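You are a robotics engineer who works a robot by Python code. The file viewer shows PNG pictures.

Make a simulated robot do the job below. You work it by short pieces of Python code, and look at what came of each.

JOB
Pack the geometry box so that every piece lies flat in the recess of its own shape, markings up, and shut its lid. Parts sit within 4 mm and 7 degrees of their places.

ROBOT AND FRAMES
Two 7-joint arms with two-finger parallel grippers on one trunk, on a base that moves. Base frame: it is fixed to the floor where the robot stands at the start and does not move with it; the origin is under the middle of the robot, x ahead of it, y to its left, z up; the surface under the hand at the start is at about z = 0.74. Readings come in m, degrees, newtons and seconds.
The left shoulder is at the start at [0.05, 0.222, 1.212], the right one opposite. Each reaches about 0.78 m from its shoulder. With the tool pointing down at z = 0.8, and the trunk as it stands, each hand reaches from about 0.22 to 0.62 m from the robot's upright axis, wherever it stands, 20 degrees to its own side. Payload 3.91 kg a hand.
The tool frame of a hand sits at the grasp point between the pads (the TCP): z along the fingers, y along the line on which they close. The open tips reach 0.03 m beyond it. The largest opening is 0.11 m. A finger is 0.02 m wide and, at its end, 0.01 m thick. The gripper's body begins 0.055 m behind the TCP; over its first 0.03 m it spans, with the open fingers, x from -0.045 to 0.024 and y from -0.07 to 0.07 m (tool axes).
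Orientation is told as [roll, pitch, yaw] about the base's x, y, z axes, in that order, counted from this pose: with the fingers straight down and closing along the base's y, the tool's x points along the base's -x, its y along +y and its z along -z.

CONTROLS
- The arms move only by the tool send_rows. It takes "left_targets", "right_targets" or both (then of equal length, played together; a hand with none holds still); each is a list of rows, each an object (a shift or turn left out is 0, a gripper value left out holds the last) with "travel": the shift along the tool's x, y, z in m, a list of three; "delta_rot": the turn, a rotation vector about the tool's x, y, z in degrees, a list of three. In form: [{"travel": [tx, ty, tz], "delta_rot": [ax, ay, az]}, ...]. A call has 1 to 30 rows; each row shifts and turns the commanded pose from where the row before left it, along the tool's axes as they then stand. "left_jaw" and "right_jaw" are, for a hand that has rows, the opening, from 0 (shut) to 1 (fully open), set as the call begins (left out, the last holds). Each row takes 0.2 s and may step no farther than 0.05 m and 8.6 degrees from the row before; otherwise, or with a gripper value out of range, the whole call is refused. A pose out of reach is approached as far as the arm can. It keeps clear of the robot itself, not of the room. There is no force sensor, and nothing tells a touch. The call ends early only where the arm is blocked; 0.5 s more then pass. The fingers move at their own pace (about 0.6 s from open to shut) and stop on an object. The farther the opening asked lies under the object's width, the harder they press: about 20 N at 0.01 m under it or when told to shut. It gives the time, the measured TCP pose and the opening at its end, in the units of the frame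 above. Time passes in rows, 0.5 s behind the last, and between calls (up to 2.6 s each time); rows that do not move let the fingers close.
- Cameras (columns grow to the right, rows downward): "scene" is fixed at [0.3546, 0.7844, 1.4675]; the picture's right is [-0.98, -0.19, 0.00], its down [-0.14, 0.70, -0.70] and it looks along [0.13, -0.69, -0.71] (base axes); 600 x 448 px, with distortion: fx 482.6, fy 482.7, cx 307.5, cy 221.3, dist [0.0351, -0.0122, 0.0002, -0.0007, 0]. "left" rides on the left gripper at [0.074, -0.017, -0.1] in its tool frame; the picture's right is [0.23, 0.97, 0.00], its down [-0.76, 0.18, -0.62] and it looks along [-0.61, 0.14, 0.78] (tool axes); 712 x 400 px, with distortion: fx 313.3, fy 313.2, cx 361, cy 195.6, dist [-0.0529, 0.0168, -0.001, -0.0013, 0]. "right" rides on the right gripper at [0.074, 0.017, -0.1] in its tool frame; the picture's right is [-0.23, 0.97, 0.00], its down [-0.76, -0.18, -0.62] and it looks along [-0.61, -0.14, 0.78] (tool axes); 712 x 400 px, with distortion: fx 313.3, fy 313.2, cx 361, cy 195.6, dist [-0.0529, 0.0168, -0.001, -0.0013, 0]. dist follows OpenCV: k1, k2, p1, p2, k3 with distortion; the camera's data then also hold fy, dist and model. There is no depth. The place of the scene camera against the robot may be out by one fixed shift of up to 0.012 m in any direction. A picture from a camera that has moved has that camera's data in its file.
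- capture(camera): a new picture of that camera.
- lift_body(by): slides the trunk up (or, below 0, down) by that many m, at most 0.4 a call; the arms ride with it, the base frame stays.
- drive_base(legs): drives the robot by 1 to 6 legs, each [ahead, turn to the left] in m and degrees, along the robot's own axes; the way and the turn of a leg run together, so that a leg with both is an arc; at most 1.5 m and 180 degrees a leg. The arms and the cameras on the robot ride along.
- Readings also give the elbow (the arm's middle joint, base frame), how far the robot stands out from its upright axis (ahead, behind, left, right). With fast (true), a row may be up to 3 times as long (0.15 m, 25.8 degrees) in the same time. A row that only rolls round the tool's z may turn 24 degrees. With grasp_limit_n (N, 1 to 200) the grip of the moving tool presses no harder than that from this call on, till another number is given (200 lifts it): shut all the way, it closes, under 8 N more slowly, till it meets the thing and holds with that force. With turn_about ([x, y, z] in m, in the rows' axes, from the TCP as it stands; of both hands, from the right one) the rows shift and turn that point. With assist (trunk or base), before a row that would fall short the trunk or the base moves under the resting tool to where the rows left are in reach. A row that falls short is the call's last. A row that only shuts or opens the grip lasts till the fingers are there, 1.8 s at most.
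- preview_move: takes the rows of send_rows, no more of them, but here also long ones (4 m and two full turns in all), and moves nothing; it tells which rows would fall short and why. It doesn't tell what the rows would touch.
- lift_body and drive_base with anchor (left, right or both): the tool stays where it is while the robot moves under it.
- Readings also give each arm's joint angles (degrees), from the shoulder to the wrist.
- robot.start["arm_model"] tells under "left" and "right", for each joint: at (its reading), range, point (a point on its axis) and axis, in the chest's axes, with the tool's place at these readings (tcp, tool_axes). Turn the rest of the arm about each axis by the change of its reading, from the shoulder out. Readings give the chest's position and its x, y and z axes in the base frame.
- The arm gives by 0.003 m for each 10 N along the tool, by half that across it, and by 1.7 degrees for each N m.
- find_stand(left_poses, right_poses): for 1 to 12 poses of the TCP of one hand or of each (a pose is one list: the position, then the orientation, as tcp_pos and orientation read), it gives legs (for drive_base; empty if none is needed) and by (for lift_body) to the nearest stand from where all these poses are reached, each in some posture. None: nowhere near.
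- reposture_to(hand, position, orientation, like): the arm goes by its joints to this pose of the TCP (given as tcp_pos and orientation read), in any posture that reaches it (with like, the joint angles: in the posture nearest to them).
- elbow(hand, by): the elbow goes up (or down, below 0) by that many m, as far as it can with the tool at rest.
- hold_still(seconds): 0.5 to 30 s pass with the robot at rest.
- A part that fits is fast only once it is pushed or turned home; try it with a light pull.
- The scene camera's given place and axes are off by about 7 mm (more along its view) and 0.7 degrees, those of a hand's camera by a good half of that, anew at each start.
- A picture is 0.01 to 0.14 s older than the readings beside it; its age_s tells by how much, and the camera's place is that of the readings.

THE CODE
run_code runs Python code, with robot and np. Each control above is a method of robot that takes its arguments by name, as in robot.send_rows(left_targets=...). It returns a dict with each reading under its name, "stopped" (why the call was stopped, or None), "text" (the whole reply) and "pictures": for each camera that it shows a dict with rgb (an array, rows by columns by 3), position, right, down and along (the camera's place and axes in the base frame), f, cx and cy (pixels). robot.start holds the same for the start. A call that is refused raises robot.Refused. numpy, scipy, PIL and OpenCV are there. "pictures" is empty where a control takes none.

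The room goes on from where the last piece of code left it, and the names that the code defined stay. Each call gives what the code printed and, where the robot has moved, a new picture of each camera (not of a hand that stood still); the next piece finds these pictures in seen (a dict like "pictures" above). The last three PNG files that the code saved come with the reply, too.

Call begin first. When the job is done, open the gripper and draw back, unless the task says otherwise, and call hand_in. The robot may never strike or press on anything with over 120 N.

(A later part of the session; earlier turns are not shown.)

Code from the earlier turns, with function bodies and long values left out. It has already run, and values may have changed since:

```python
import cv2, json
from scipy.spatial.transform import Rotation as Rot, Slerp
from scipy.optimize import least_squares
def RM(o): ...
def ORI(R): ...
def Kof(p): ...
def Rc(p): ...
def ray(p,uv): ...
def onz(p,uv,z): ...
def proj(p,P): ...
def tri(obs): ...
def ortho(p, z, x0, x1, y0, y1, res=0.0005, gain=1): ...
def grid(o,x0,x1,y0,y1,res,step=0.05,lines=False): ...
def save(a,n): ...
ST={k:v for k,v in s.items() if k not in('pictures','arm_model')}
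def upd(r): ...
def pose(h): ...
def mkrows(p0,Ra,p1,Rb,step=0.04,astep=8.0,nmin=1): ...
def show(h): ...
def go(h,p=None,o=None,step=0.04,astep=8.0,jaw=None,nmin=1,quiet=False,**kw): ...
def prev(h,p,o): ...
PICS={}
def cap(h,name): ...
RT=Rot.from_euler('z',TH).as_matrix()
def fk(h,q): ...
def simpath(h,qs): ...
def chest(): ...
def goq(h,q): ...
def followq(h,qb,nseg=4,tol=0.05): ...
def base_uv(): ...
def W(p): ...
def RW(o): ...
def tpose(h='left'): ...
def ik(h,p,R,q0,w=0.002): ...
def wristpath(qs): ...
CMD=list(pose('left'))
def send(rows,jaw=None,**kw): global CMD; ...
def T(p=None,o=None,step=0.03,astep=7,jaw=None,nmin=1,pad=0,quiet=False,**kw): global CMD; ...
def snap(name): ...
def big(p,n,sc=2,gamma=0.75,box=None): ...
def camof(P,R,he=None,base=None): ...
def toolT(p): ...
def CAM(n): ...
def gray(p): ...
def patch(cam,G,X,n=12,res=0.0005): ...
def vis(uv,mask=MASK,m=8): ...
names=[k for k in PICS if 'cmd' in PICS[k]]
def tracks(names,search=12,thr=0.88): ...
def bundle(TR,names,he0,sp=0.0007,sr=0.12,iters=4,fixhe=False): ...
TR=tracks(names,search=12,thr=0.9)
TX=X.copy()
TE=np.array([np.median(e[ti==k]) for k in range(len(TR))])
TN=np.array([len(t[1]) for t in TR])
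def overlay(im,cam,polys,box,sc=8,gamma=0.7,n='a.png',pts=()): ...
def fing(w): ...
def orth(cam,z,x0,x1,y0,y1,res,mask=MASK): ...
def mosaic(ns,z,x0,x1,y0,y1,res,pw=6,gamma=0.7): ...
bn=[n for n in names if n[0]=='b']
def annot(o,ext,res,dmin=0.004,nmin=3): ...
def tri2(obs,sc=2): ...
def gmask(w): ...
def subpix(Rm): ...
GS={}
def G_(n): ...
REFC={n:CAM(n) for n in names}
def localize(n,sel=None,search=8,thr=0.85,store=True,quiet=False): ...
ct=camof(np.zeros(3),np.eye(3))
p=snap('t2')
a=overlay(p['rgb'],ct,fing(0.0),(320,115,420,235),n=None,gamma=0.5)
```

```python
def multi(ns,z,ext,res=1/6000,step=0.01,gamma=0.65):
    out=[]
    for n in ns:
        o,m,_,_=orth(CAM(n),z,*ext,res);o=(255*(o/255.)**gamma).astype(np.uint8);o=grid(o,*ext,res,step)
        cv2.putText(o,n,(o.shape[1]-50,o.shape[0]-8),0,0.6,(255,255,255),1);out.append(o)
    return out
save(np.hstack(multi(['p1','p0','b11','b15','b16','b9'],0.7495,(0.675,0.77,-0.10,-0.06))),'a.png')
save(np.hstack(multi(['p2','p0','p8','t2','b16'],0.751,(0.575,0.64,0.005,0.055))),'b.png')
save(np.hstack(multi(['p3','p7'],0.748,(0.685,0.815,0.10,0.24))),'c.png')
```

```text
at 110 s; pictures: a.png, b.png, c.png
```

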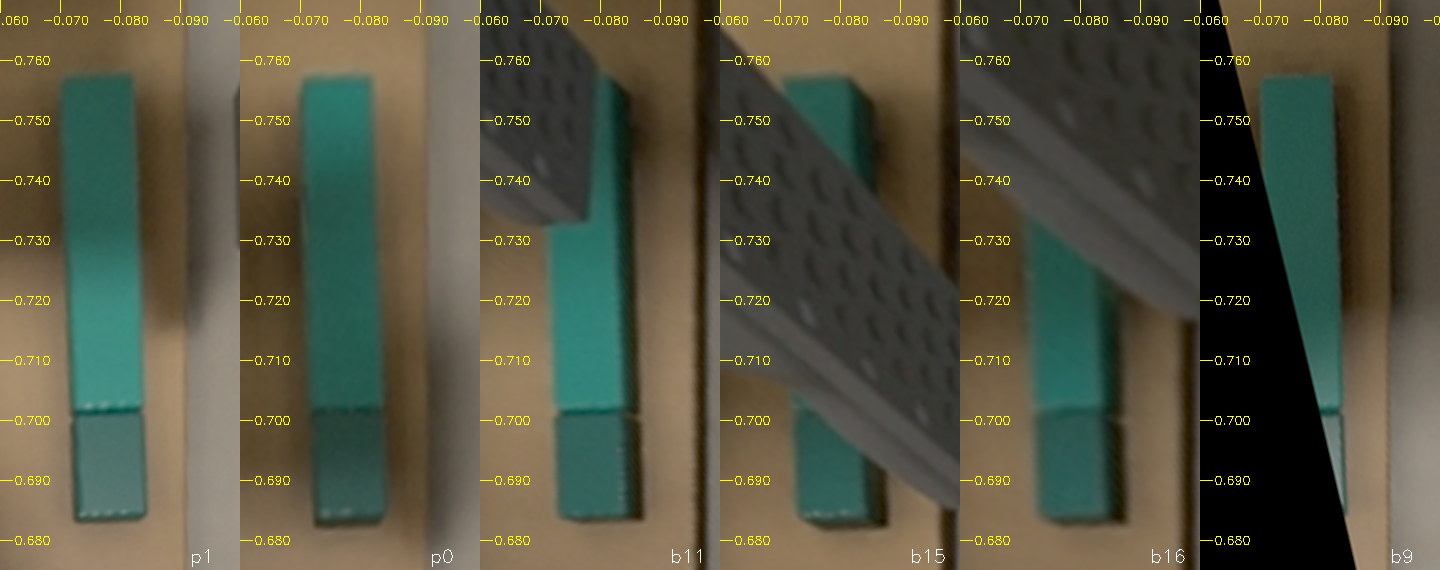

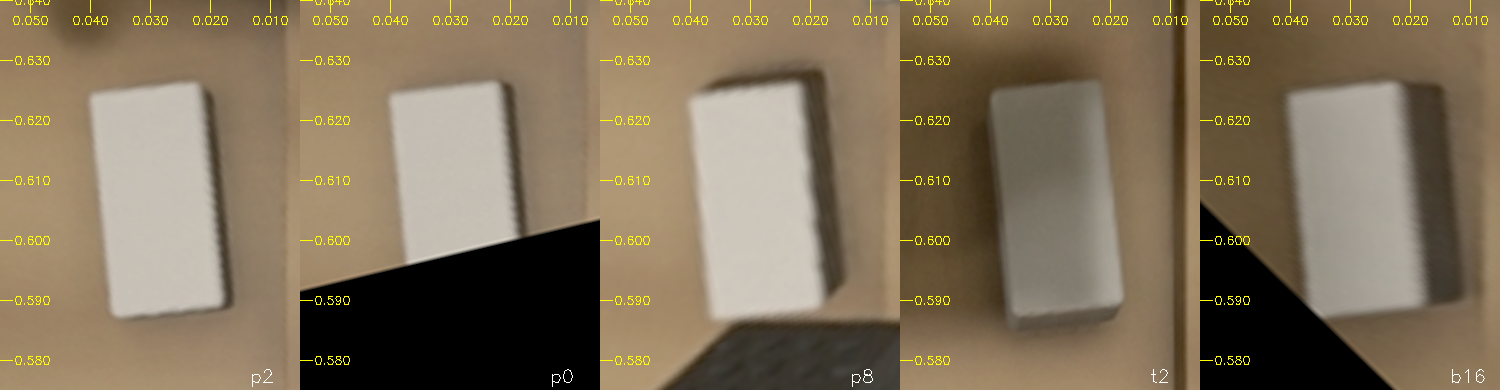

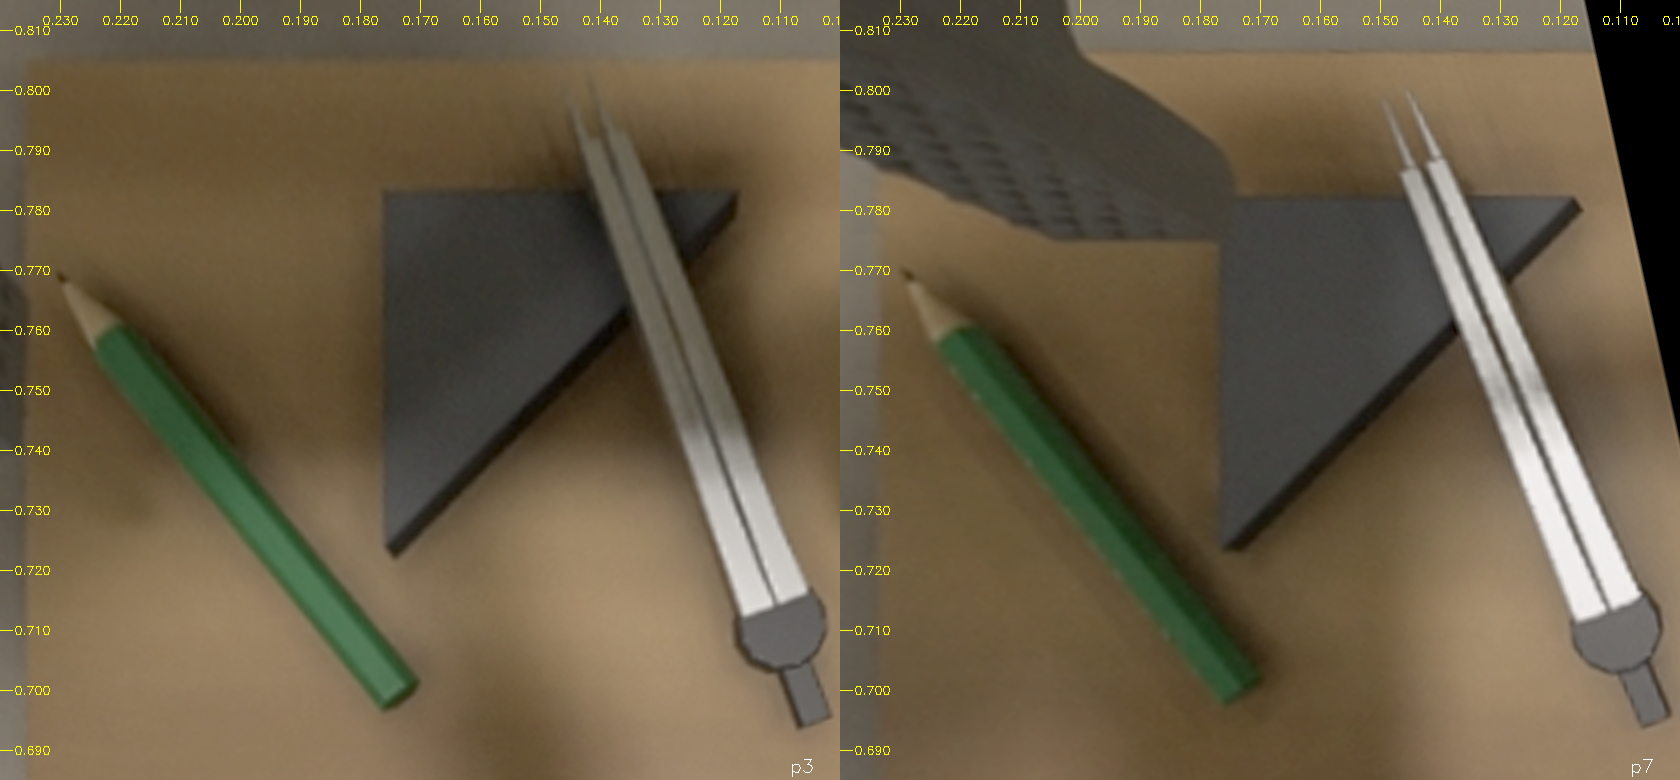

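```python
def cmdT(): return RT.T@CMD[0],RT.T@CMD[1]
def goto_vis(p,o,name='v',sel=None,n=2,tol=0.0004,**kw):
    # move so that the camera-based pose equals (p,o)
    global OFF
    p=np.array(p,float);Rg=RM(o) if np.ndim(o)==1 else o
    for i in range(n):
        r=T(p-OFF[0],OFF[1].T@Rg,pad=1,quiet=True,**kw);snap(name);L=localize(name,sel=sel)
        if L is None or r.get('bad'):return None
        c=cmdT();OFF=[L[0]-c[0],L[1]@c[1].T]
        e=L[0]-p;er=np.degrees(Rot.from_matrix(L[1]@Rg.T).as_rotvec())
        print('   miss mm',np.round(e*1000,2),'deg',np.round(er,2),'w',ST['left_grip_width'])
        if np.linalg.norm(e)<tol and np.linalg.norm(er)<0.25:break
    return L
def goto_off(p,o,**kw):
    Rg=RM(o) if np.ndim(o)==1 else o
    return T(np.array(p,float)-OFF[0],OFF[1].T@Rg,**kw)
def rect(c,L,Wd,ang,z):
    a=np.radians(ang);d=np.array([np.cos(a),np.sin(a)]);n=np.array([-d[1],d[0]])
    return np.array([np.r_[np.array(c)+i*L/2*d+j*Wd/2*n,z] for i,j in[(1,1),(1,-1),(-1,-1),(-1,1),(1,1)]])
OFF=[np.zeros(3),np.eye(3)]
T([0.60,0.07,0.84])
T([0.7205,-0.0774,0.84],[0,0,1.8],jaw=0.026/0.11)
goto_vis([0.7205,-0.0774,0.795],[0,0,1.8],'h');show('left')
overlay(PICS['h']['rgb'],CAM('h'),[rect([0.7205,-0.0774],0.074,0.012,1.8,0.7495)],(250,30,480,270),sc=4)
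```

```text
T [0.6012 0.0692 0.8393] [-0.  -0.2  0.1] err [ 1.2 -0.8 -0.7] [ 0.  -0.2  0.1] w 0.0 j [45, 113, -92, 136, 66, -47, 83]
T [ 0.7221 -0.0771  0.8374] [ 0.  -0.4  1.5] err [ 1.6  0.3 -2.6] [ 0.01 -0.4  -0.3 ] w 0.026 j [52, 82, -74, 106, 78, -71, 79]
loc h n 94 med 0.45 tcp [ 0.7193 -0.0768  0.7934] vs cmd mm [-1.2  0.6 -1.6] rot [-0.11 -0.08  0.01] ori [-0.  -0.4  1.5]
   miss mm [-1.17  0.64 -1.58] deg [-0.   -0.38 -0.29] w 0.026
loc h n 97 med 0.54 tcp [ 0.721  -0.0778  0.7953] vs cmd mm [-0.6  0.2 -1.2] rot [-0.15 -0.12 -0.01] ori [0.1 0.1 2. ]
   miss mm [ 0.55 -0.41  0.34] deg [0.05 0.09 0.19] w 0.026
left [0.6947 0.2147 0.7951] [0.2, 0.2, 25.3] w 0.026 j [48.8, 78.2, -76.1, 101.2, 76.3, -65.9, 79.4] elb [0.5266, 0.4088, 1.109] t 114.4
at 114 s; pictures: scene, left, a.png
```

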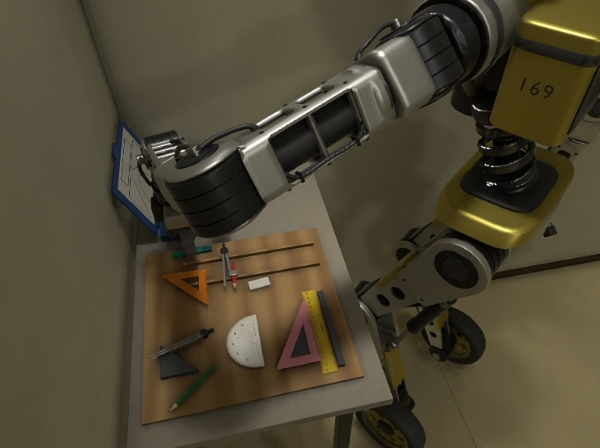

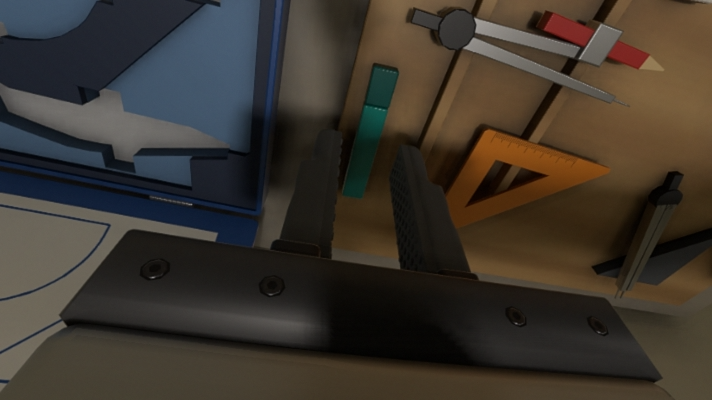

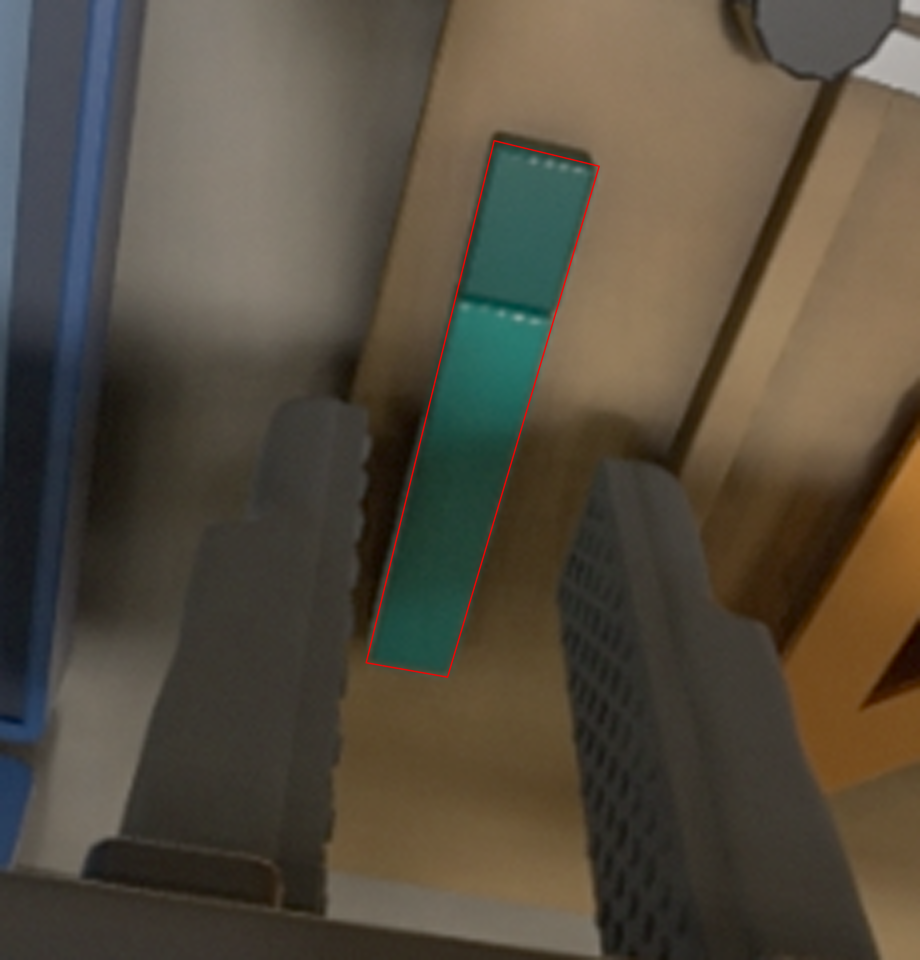

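```python
def grip(jaw,lim=None,n=1):
    kw={} if lim is None else {'grasp_limit_n':lim}
    r=send([{'travel':[0,0,0]}]*n,jaw,**kw);print('grip w',ST['left_grip_width'],'t',ST['clock']);return r
goto_vis([0.7205,-0.0774,0.7778],[0,0,1.8],'g0',n=1,step=0.01)
grip(0,7);grip(0,7,3)
snap('g1');localize('g1')
goto_off([0.7205,-0.0774,0.80],[0,0,1.8],step=0.008,pad=1);snap('g2');localize('g2')
def inhand(poly,n):
    P,R=PICS[n]['ref'];return (np.array(poly)-P)@R
LC=inhand(rect([0.7205,-0.0774],0.074,0.012,1.8,0.7495),'g1');print(LC)
a=overlay(PICS['g1']['rgb'],ct,[LC],(300,40,440,240),sc=5,n=None);b=overlay(PICS['g2']['rgb'],ct,[LC],(300,40,440,240),sc=5,n=None)
save(np.hstack([a,b]),'a.png')
```

```text
loc g0 n 98 med 0.67 tcp [ 0.7203 -0.0765  0.7775] vs cmd mm [-0.8  1.1 -1.5] rot [-0.21 -0.25 -0.11] ori [-0.  -0.   1.9]
   miss mm [-0.22  0.89 -0.27] deg [-0.02 -0.04  0.09] w 0.026
grip w 0.0116 t 116.7
grip w 0.0116 t 117.4
loc g1 n 101 med 0.62 tcp [ 0.7205 -0.0771  0.7775] vs cmd mm [-0.6  0.6 -1.6] rot [-0.08 -0.17 -0.16] ori [-0.3  0.   1.9]
T [ 0.7219 -0.0788  0.8018] [-0.2  0.3  1.6] err [ 0.6 -0.3  0.3] [-0.18 -0.04 -0.21] w 0.0116 j [51, 78, -78, 102, 77, -65, 79]
loc g2 n 99 med 0.54 tcp [ 0.7203 -0.078   0.8018] vs cmd mm [-1.   0.6  0.3] rot [-0.05 -0.08 -0.11] ori [-0.3  0.2  1.5]
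[[-0.037   0.0057  0.0279]
 [-0.037  -0.0063  0.028 ]
 [ 0.037  -0.0061  0.028 ]
 [ 0.037   0.0059  0.028 ]
 [-0.037   0.0057  0.0279]]
at 119 s; pictures: scene, left, a.png
```

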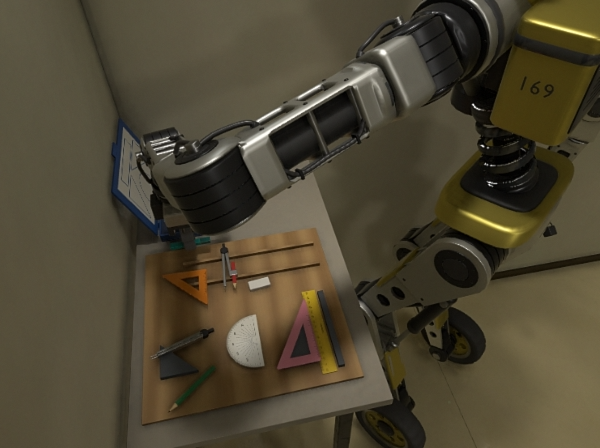

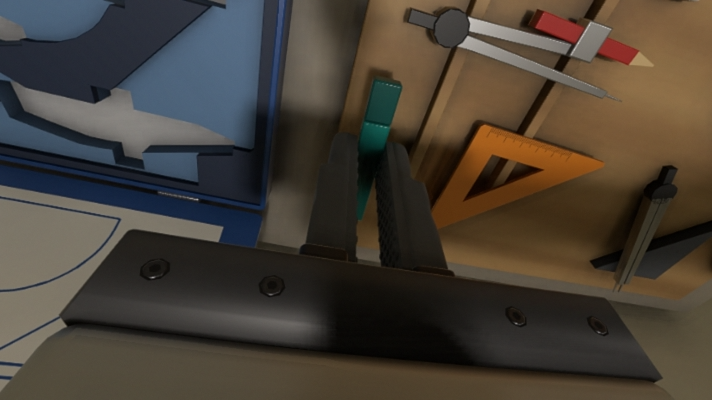

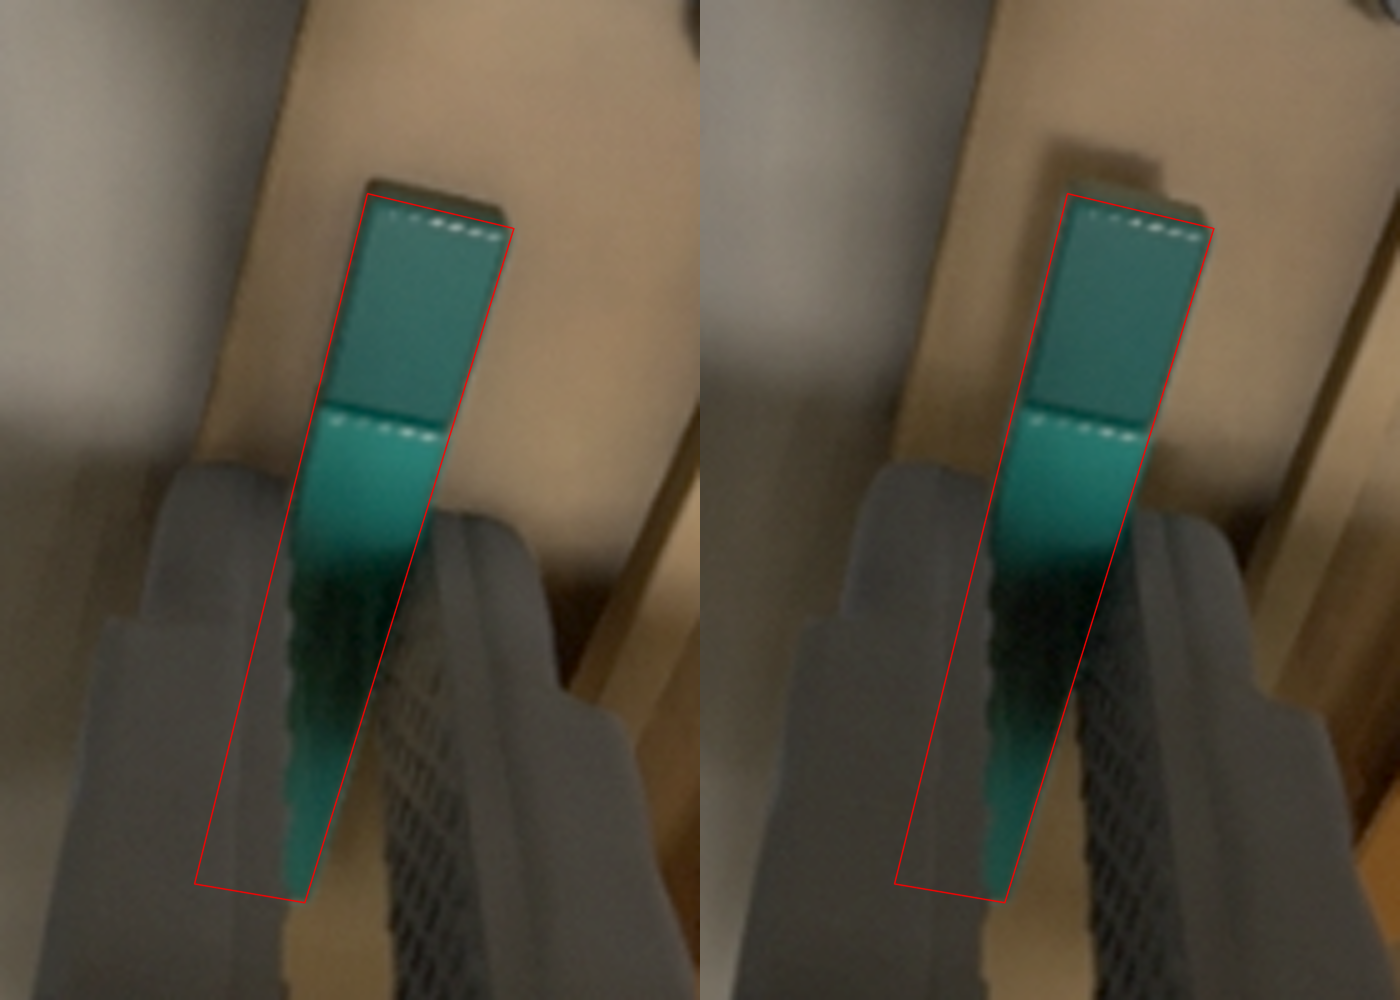

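```python
inbox=lambda X: X[1]<-0.11
goto_off([0.70,-0.10,0.83],[0,0,-10])
goto_off([0.6705,-0.3065,0.83],[0,0,-90.15])
goto_vis([0.6705,-0.3065,0.805],[0,0,-90.15],'h',sel=inbox)
R_LC=rect([0.6705,-0.3065],0.0757,0.0135,89.85,0.750)
R_PEN=rect([0.6718,-0.197],0.0937,0.0104,89.75,0.750)
R_ER=rect([0.7501,-0.317],0.040,0.0212,89.85,0.750)
overlay(PICS['h']['rgb'],CAM('h'),[R_LC,R_ER],(300,10,560,230),sc=5,gamma=0.55)
ext=(0.655,0.69,-0.355,-0.26)
o=[grid(np.clip((mosaic(bn,z,*ext,1/15000,gamma=0.6).astype(float)-40)*1.9,0,255).astype(np.uint8),*ext,1/15000,0.005) for z in(0.750,0.753)]
save(np.vstack(o),'b.png')
```

```text
T [ 0.7017 -0.1021  0.8317] [ -0.2   0.2 -10.3] err [ 0.8 -0.9  0.2] [-0.13 -0.1  -0.31] w 0.0116 j [54, 78, -76, 107, 76, -71, 72]
T [ 0.672  -0.3062  0.8291] [  0.2   0.  -90.1] err [ 0.7  1.4 -2.4] [ 0.03 -0.53  0.04] w 0.0116 j [67, 40, -80, 79, 74, -81, 0]
loc h n 71 med 0.48 tcp [ 0.6711 -0.3077  0.8036] vs cmd mm [-0.2 -0.1 -2.9] rot [-0.02  0.02  0.1 ] ori [ -0.   -0.2 -89.9]
   miss mm [ 0.6  -1.21 -1.39] deg [-0.22  0.02  0.25] w 0.0116
loc h n 69 med 0.43 tcp [ 0.6705 -0.3069  0.8059] vs cmd mm [-0.3 -0.5 -2. ] rot [-0.03  0.01  0.04] ori [ -0.    0.2 -90.4]
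   miss mm [-0.05 -0.45  0.91] deg [ 0.17  0.   -0.21] w 0.0116
at 124 s; pictures: scene, left, a.png, b.png
```

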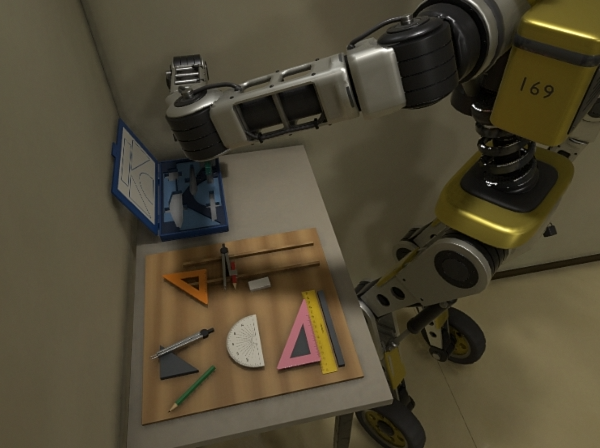

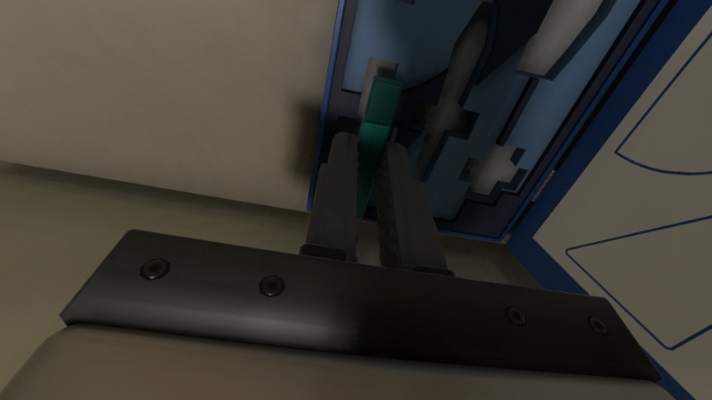

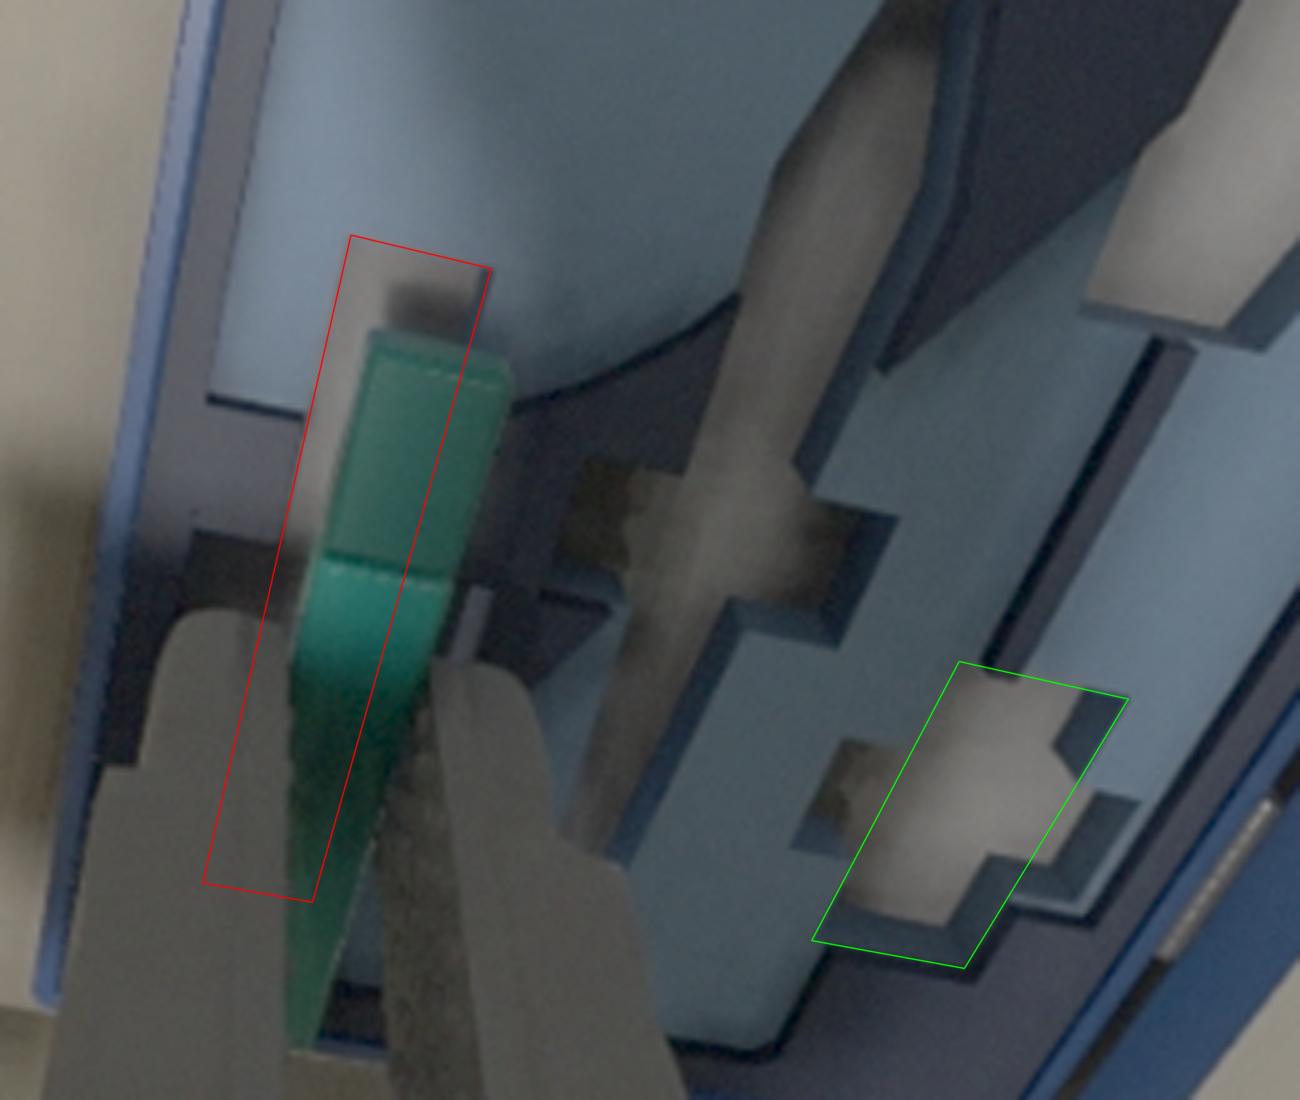

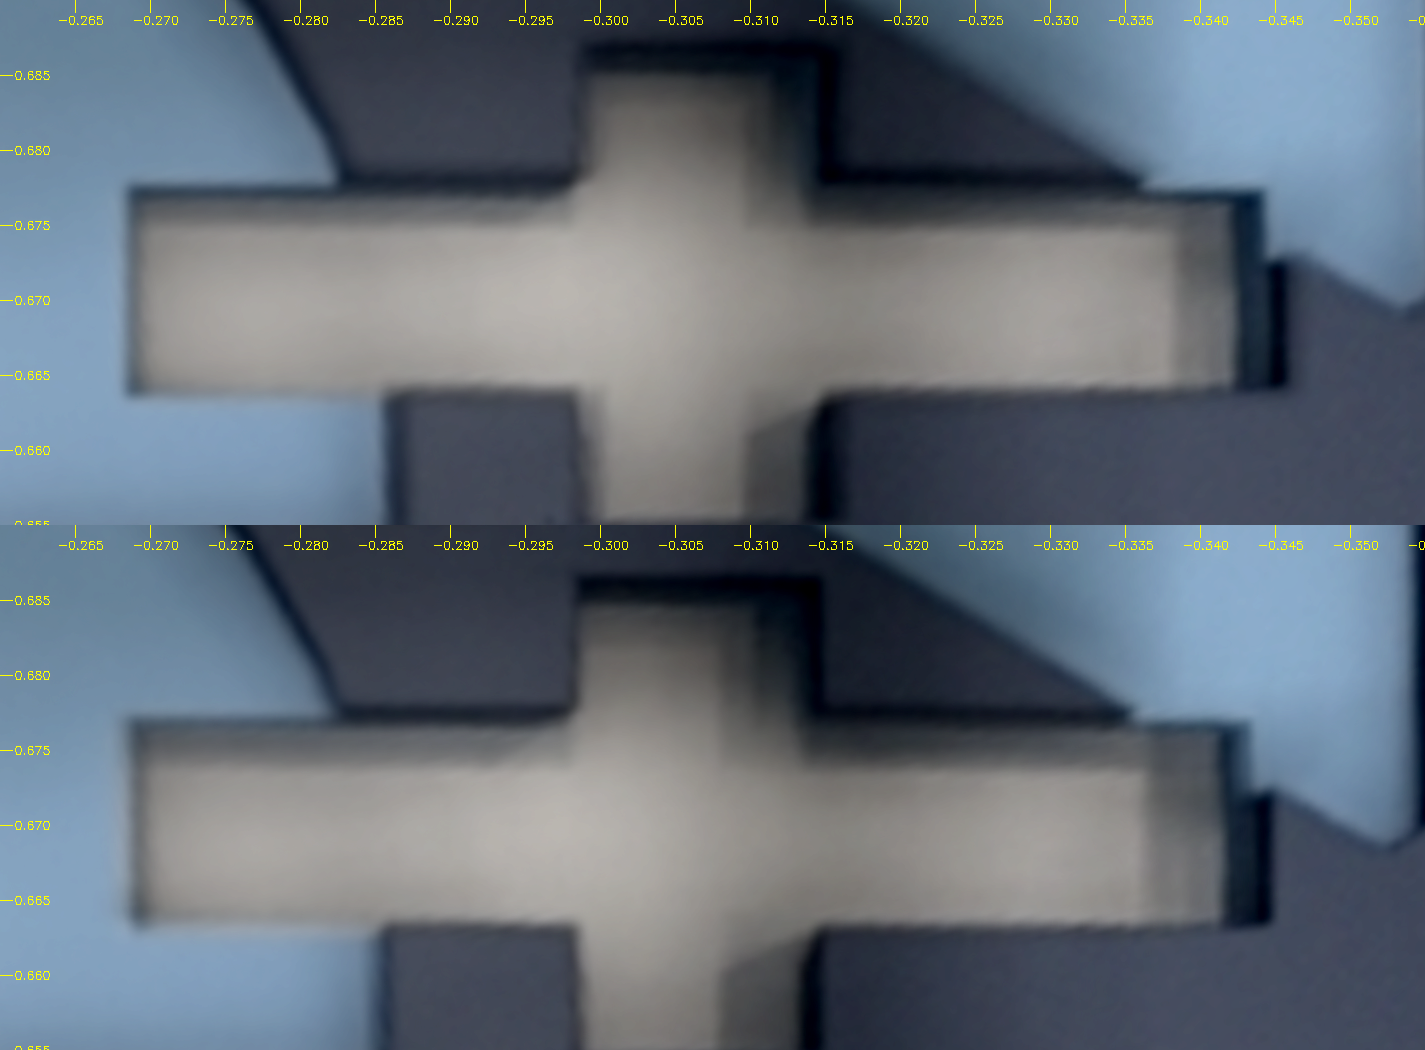

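```python
def servo(p,o,name='v',sel=None,n=6,tol=0.0003,ztol=0.0005,atol=0.2,gain=0.65,**kw):
    global OFF
    p=np.array(p,float);Rg=RM(o) if np.ndim(o)==1 else o
    r=T(p-OFF[0],OFF[1].T@Rg,pad=2,quiet=True,**kw)
    for i in range(n):
        snap(name);L=localize(name,sel=sel,quiet=True)
        if L is None or r.get('bad'):return None
        c=cmdT();OFF=[L[0]-c[0],L[1]@c[1].T]
        e=L[0]-p;er=Rot.from_matrix(L[1]@Rg.T).as_rotvec()
        print('   miss mm',np.round(e*1000,2),'deg',np.round(np.degrees(er),2),'w',ST['left_grip_width'])
        if (np.abs(e[:2]).max()<tol and abs(e[2])<ztol and abs(np.degrees(er[2]))<atol) or i==n-1:break
        r=T(c[0]-gain*e,Rot.from_rotvec(-gain*er).as_matrix()@c[1],pad=2,quiet=True)
    return L
R_LC=rect([0.6706,-0.3064],0.0761,0.014,89.85,0.750)
servo([0.6706,-0.3064,0.7885],[0,0,-90.15],'r0',sel=inbox,step=0.008)
def toworld(poly,n):
    P,R=PICS[n]['ref'];return np.array(poly)@R.T+P
def atz(poly,z):
    q=np.array(poly,float).copy();q[:,2]=z;return q
overlay(PICS['r0']['rgb'],CAM('r0'),[R_LC,toworld(LC,'r0'),atz(toworld(LC,'r0'),0.750)],(300,40,440,240),sc=6,gamma=0.55)
```

```text
miss mm [0.38 0.99 0.04] deg [-0.22  0.18 -0.17] w 0.0116
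   miss mm [ 1.03 -0.43  0.04] deg [-0.03  0.08  0.21] w 0.0116
   miss mm [-0.09 -0.23  0.  ] deg [-0.02  0.08  0.18] w 0.0116
at 126 s; pictures: scene, left, a.png
```

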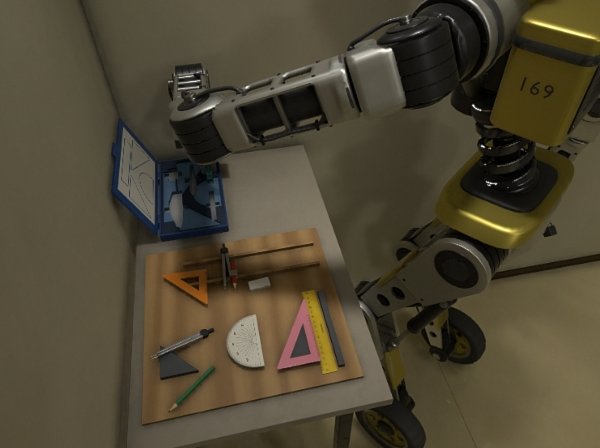

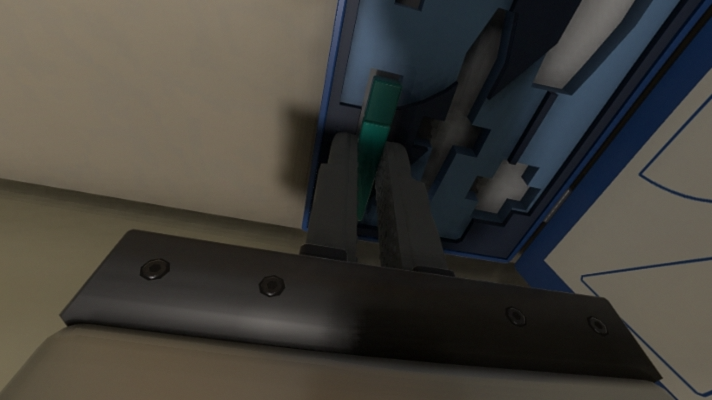

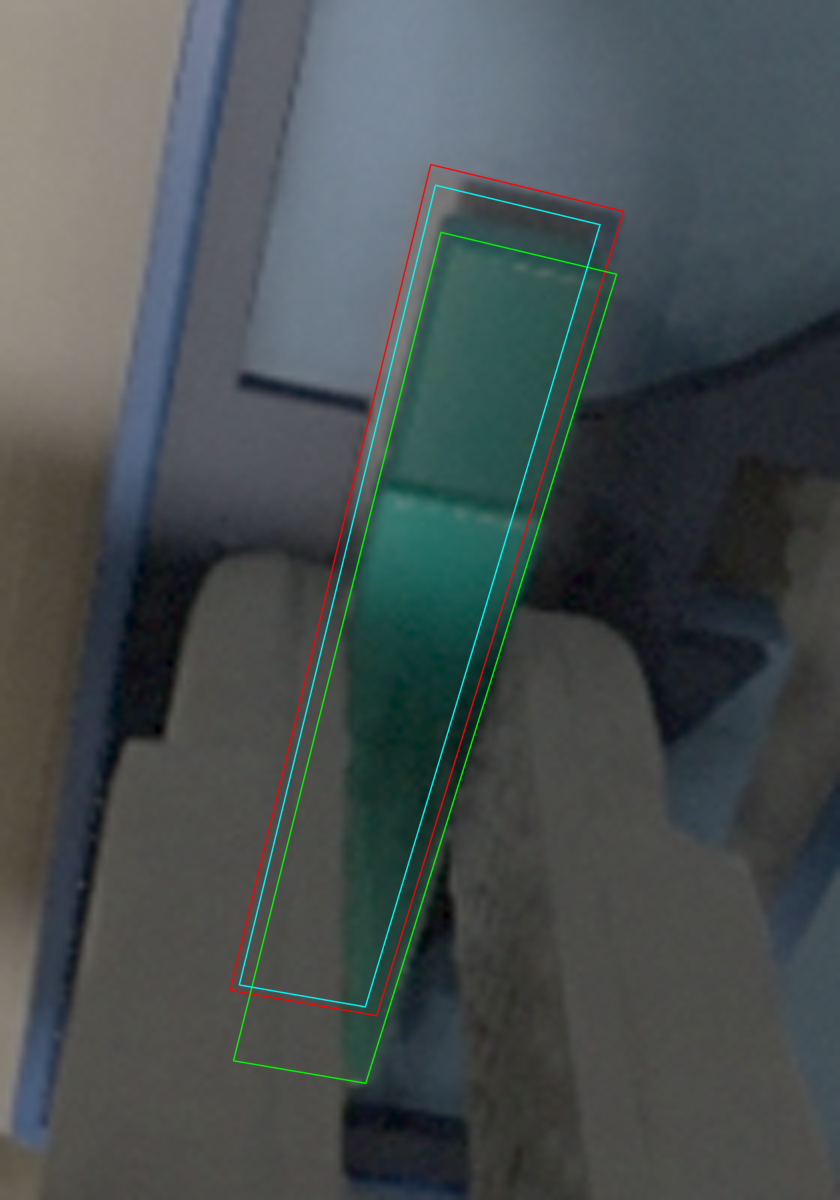

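```python
grip(0.0165/0.11,None,3)
snap('r1')
goto_off([0.6706,-0.3064,0.81],[0,0,-90.15],step=0.01)
goto_off([0.6706,-0.295,0.83],[0,0,-90.15],jaw=0.06/0.11,pad=2);snap('r2');localize('r2',sel=inbox)
a=overlay(PICS['r1']['rgb'],ct,[],(300,40,440,240),sc=5,gamma=0.55,n=None);b=overlay(PICS['r2']['rgb'],CAM('r2'),[R_LC],(300,40,440,240),sc=5,gamma=0.55,n=None)
save(np.hstack([a,b]),'a.png')
```

```text
grip w 0.0166 t 127.4
T [ 0.6713 -0.3065  0.8107] [ -0.2   0.  -90.6] err [ 1.2 -0.5 -1.2] [-0.2   0.15 -0.22] w 0.0166 j [66, 39, -82, 77, 73, -78, 0]
T [ 0.6705 -0.2939  0.8296] [ -0.2   0.1 -90.7] err [ 0.5  0.7 -2.3] [-0.1   0.15 -0.32] w 0.0598 j [67, 42, -81, 82, 74, -81, 1]
loc r2 n 85 med 0.28 tcp [ 0.6698 -0.2931  0.8302] vs cmd mm [-0.2  1.5 -1.8] rot [-0.04  0.01  0.09] ori [ -0.2   0.1 -90.6]
at 129 s; pictures: scene, left, a.png
```

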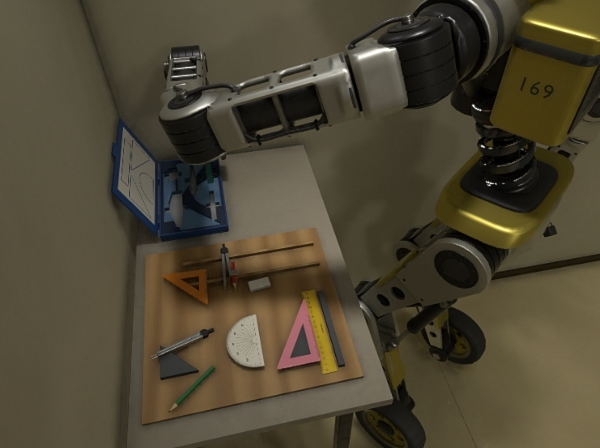

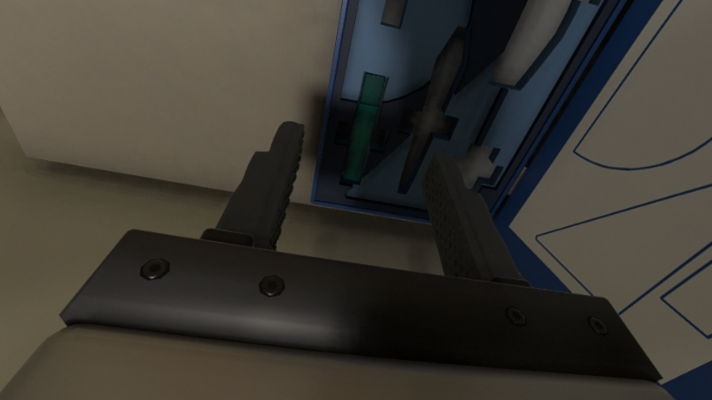

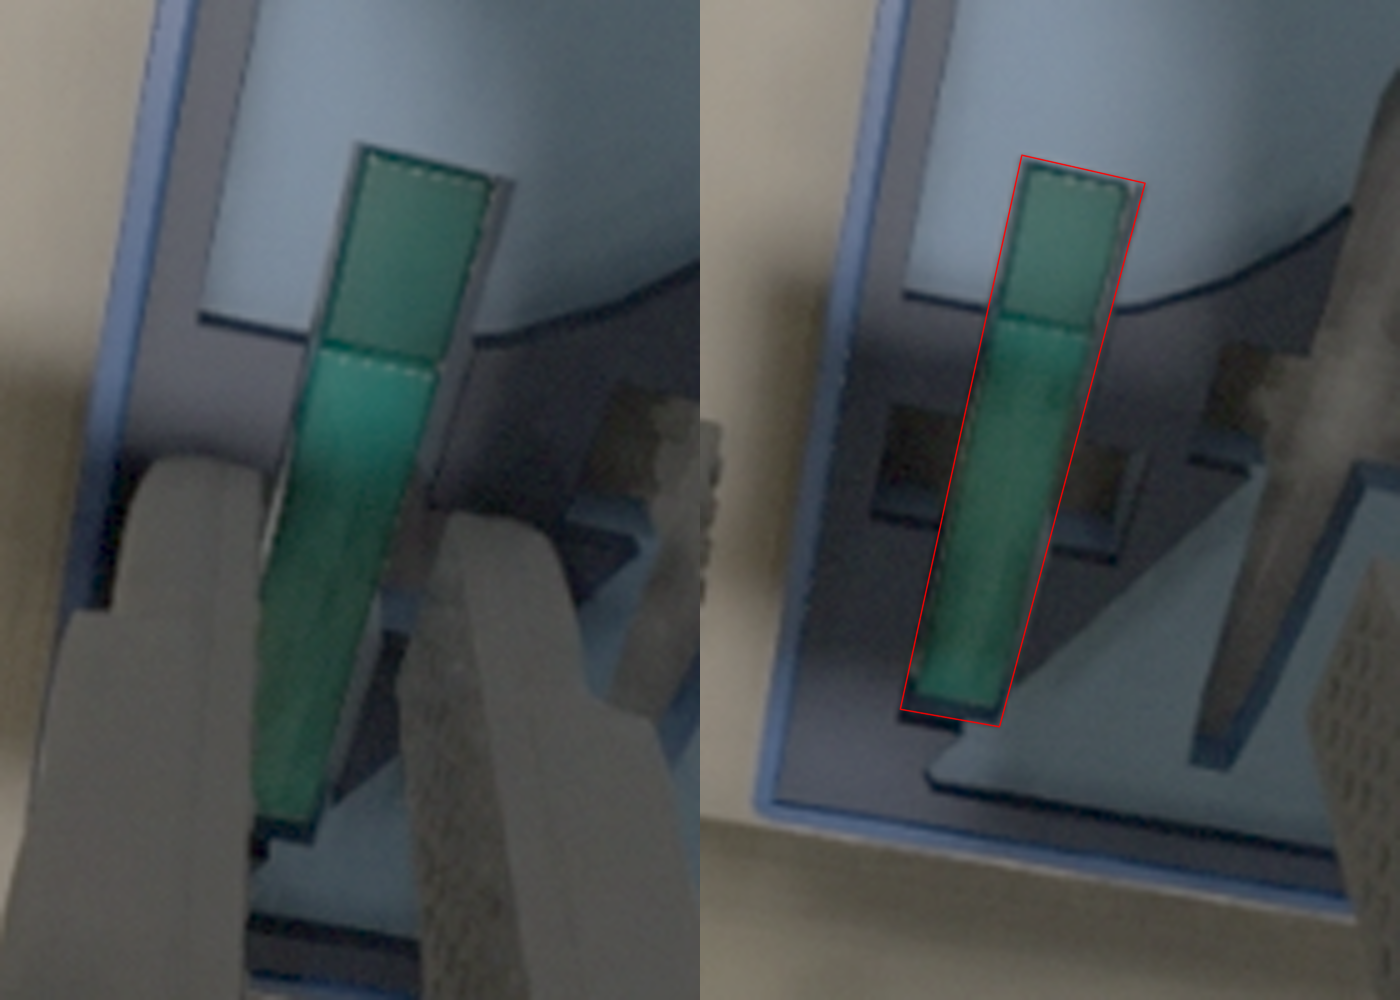

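```python
ER=rect([0.6067,0.029],0.0376,0.0185,5.5,0.751)
print(prev('left',W([0.6067,0.029,0.83]),RW([0,0,-84.5])))
goto_off([0.64,-0.10,0.84],[0,0,-84.5],jaw=0.047/0.11)
goto_off([0.6067,0.029,0.83],[0,0,-84.5])
servo([0.6067,0.029,0.80],[0,0,-84.5],'h',n=2,tol=0.0007,ztol=0.001);show('left')
overlay(PICS['h']['rgb'],CAM('h'),[ER],(250,30,480,270),sc=4)
```

```text
every row is in reach
T [ 0.6401 -0.0985  0.8374] [ -0.2   0.  -84.6] err [ 0.7  1.1 -4.5] [-0.22  0.15  0.13] w 0.047 j [55, 80, -80, 121, 72, -72, 10]
T [0.6049 0.0307 0.8304] [ -0.1   0.  -84.6] err [-1.3  1.3 -1.5] [-0.21  0.05  0.13] w 0.047 j [49, 105, -91, 134, 66, -54, 4]
   miss mm [-1.93  2.77  1.62] deg [ 0.04  0.12 -0.18] w 0.047
   miss mm [-0.33 -0.01  0.64] deg [ 0.07  0.13 -0.11] w 0.047
left [0.5469 0.2668 0.8002] [-0.2, 0.2, -61.3] w 0.047 j [46.9, 100.2, -93.8, 130.5, 61.5, -51.4, 7.9] elb [0.454, 0.4644, 1.1746] t 134.2
at 134 s; pictures: scene, left, a.png
```

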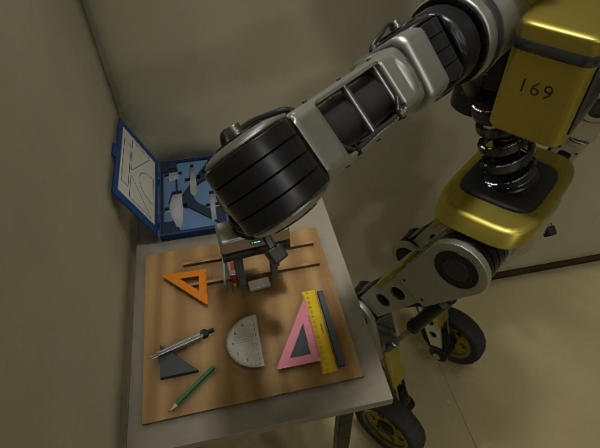

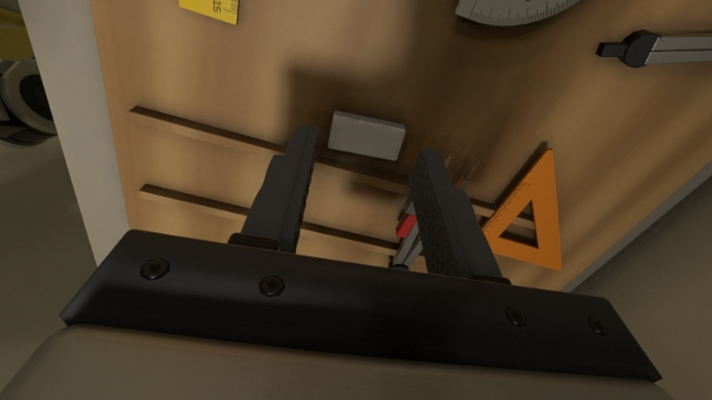

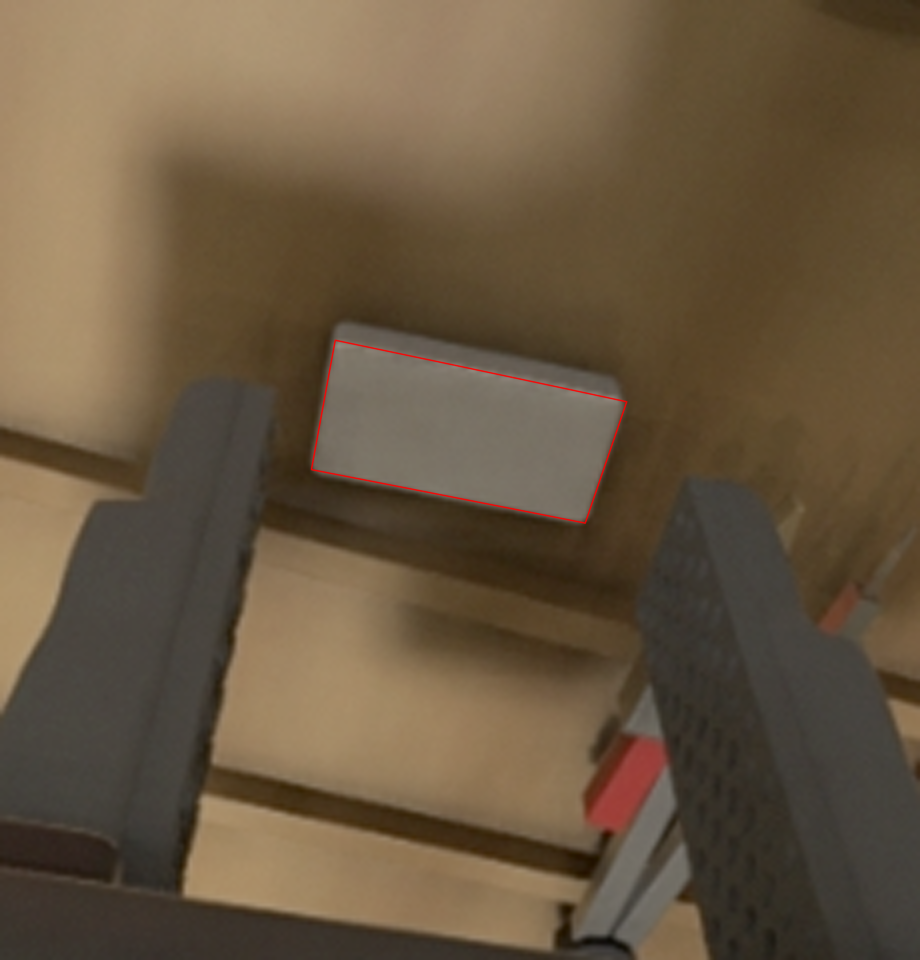

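```python
o=[0,0,-84.5]
goto_off([0.6067,0.029,0.7785],o,step=0.008,pad=1)
grip(0,7,4)
snap('g1');L=localize('g1')
goto_off([0.6067,0.029,0.81],o,step=0.008,pad=1);snap('g2');localize('g2')
ERh=inhand(ER,'g1');print(ERh)
a=overlay(PICS['g1']['rgb'],ct,[ERh],(300,100,440,200),sc=6,n=None,gamma=0.55);b=overlay(PICS['g2']['rgb'],ct,[ERh],(300,100,440,200),sc=6,n=None,gamma=0.55)
save(np.hstack([a,b]),'a.png')
```

```text
T [0.6072 0.0293 0.7785] [  0.3   0.2 -84.5] err [-0.5  1.7 -0.2] [ 0.12 -0.12  0.  ] w 0.047 j [45, 96, -95, 127, 57, -48, 11]
grip w 0.0377 t 136.7
loc g1 n 23 med 0.86 tcp [0.606  0.0291 0.7782] vs cmd mm [-1.7  1.5 -0.5] rot [-0.07  0.    0.03] ori [  0.3   0.1 -84.5]
T [0.606  0.0283 0.8078] [  0.3   0.2 -84.5] err [-1.7  0.7 -2.4] [ 0.12 -0.12  0.  ] w 0.0377 j [46, 101, -92, 131, 61, -52, 7]
loc g2 n 32 med 0.57 tcp [0.6054 0.0292 0.8094] vs cmd mm [-2.3  1.6 -0.8] rot [-0.03 -0.    0.07] ori [  0.3   0.2 -84.4]
[[ 0.009   0.0193  0.0273]
 [-0.0095  0.0193  0.0273]
 [-0.0095 -0.0183  0.0271]
 [ 0.009  -0.0183  0.0271]
 [ 0.009   0.0193  0.0273]]
at 138 s; pictures: scene, left, a.png
```

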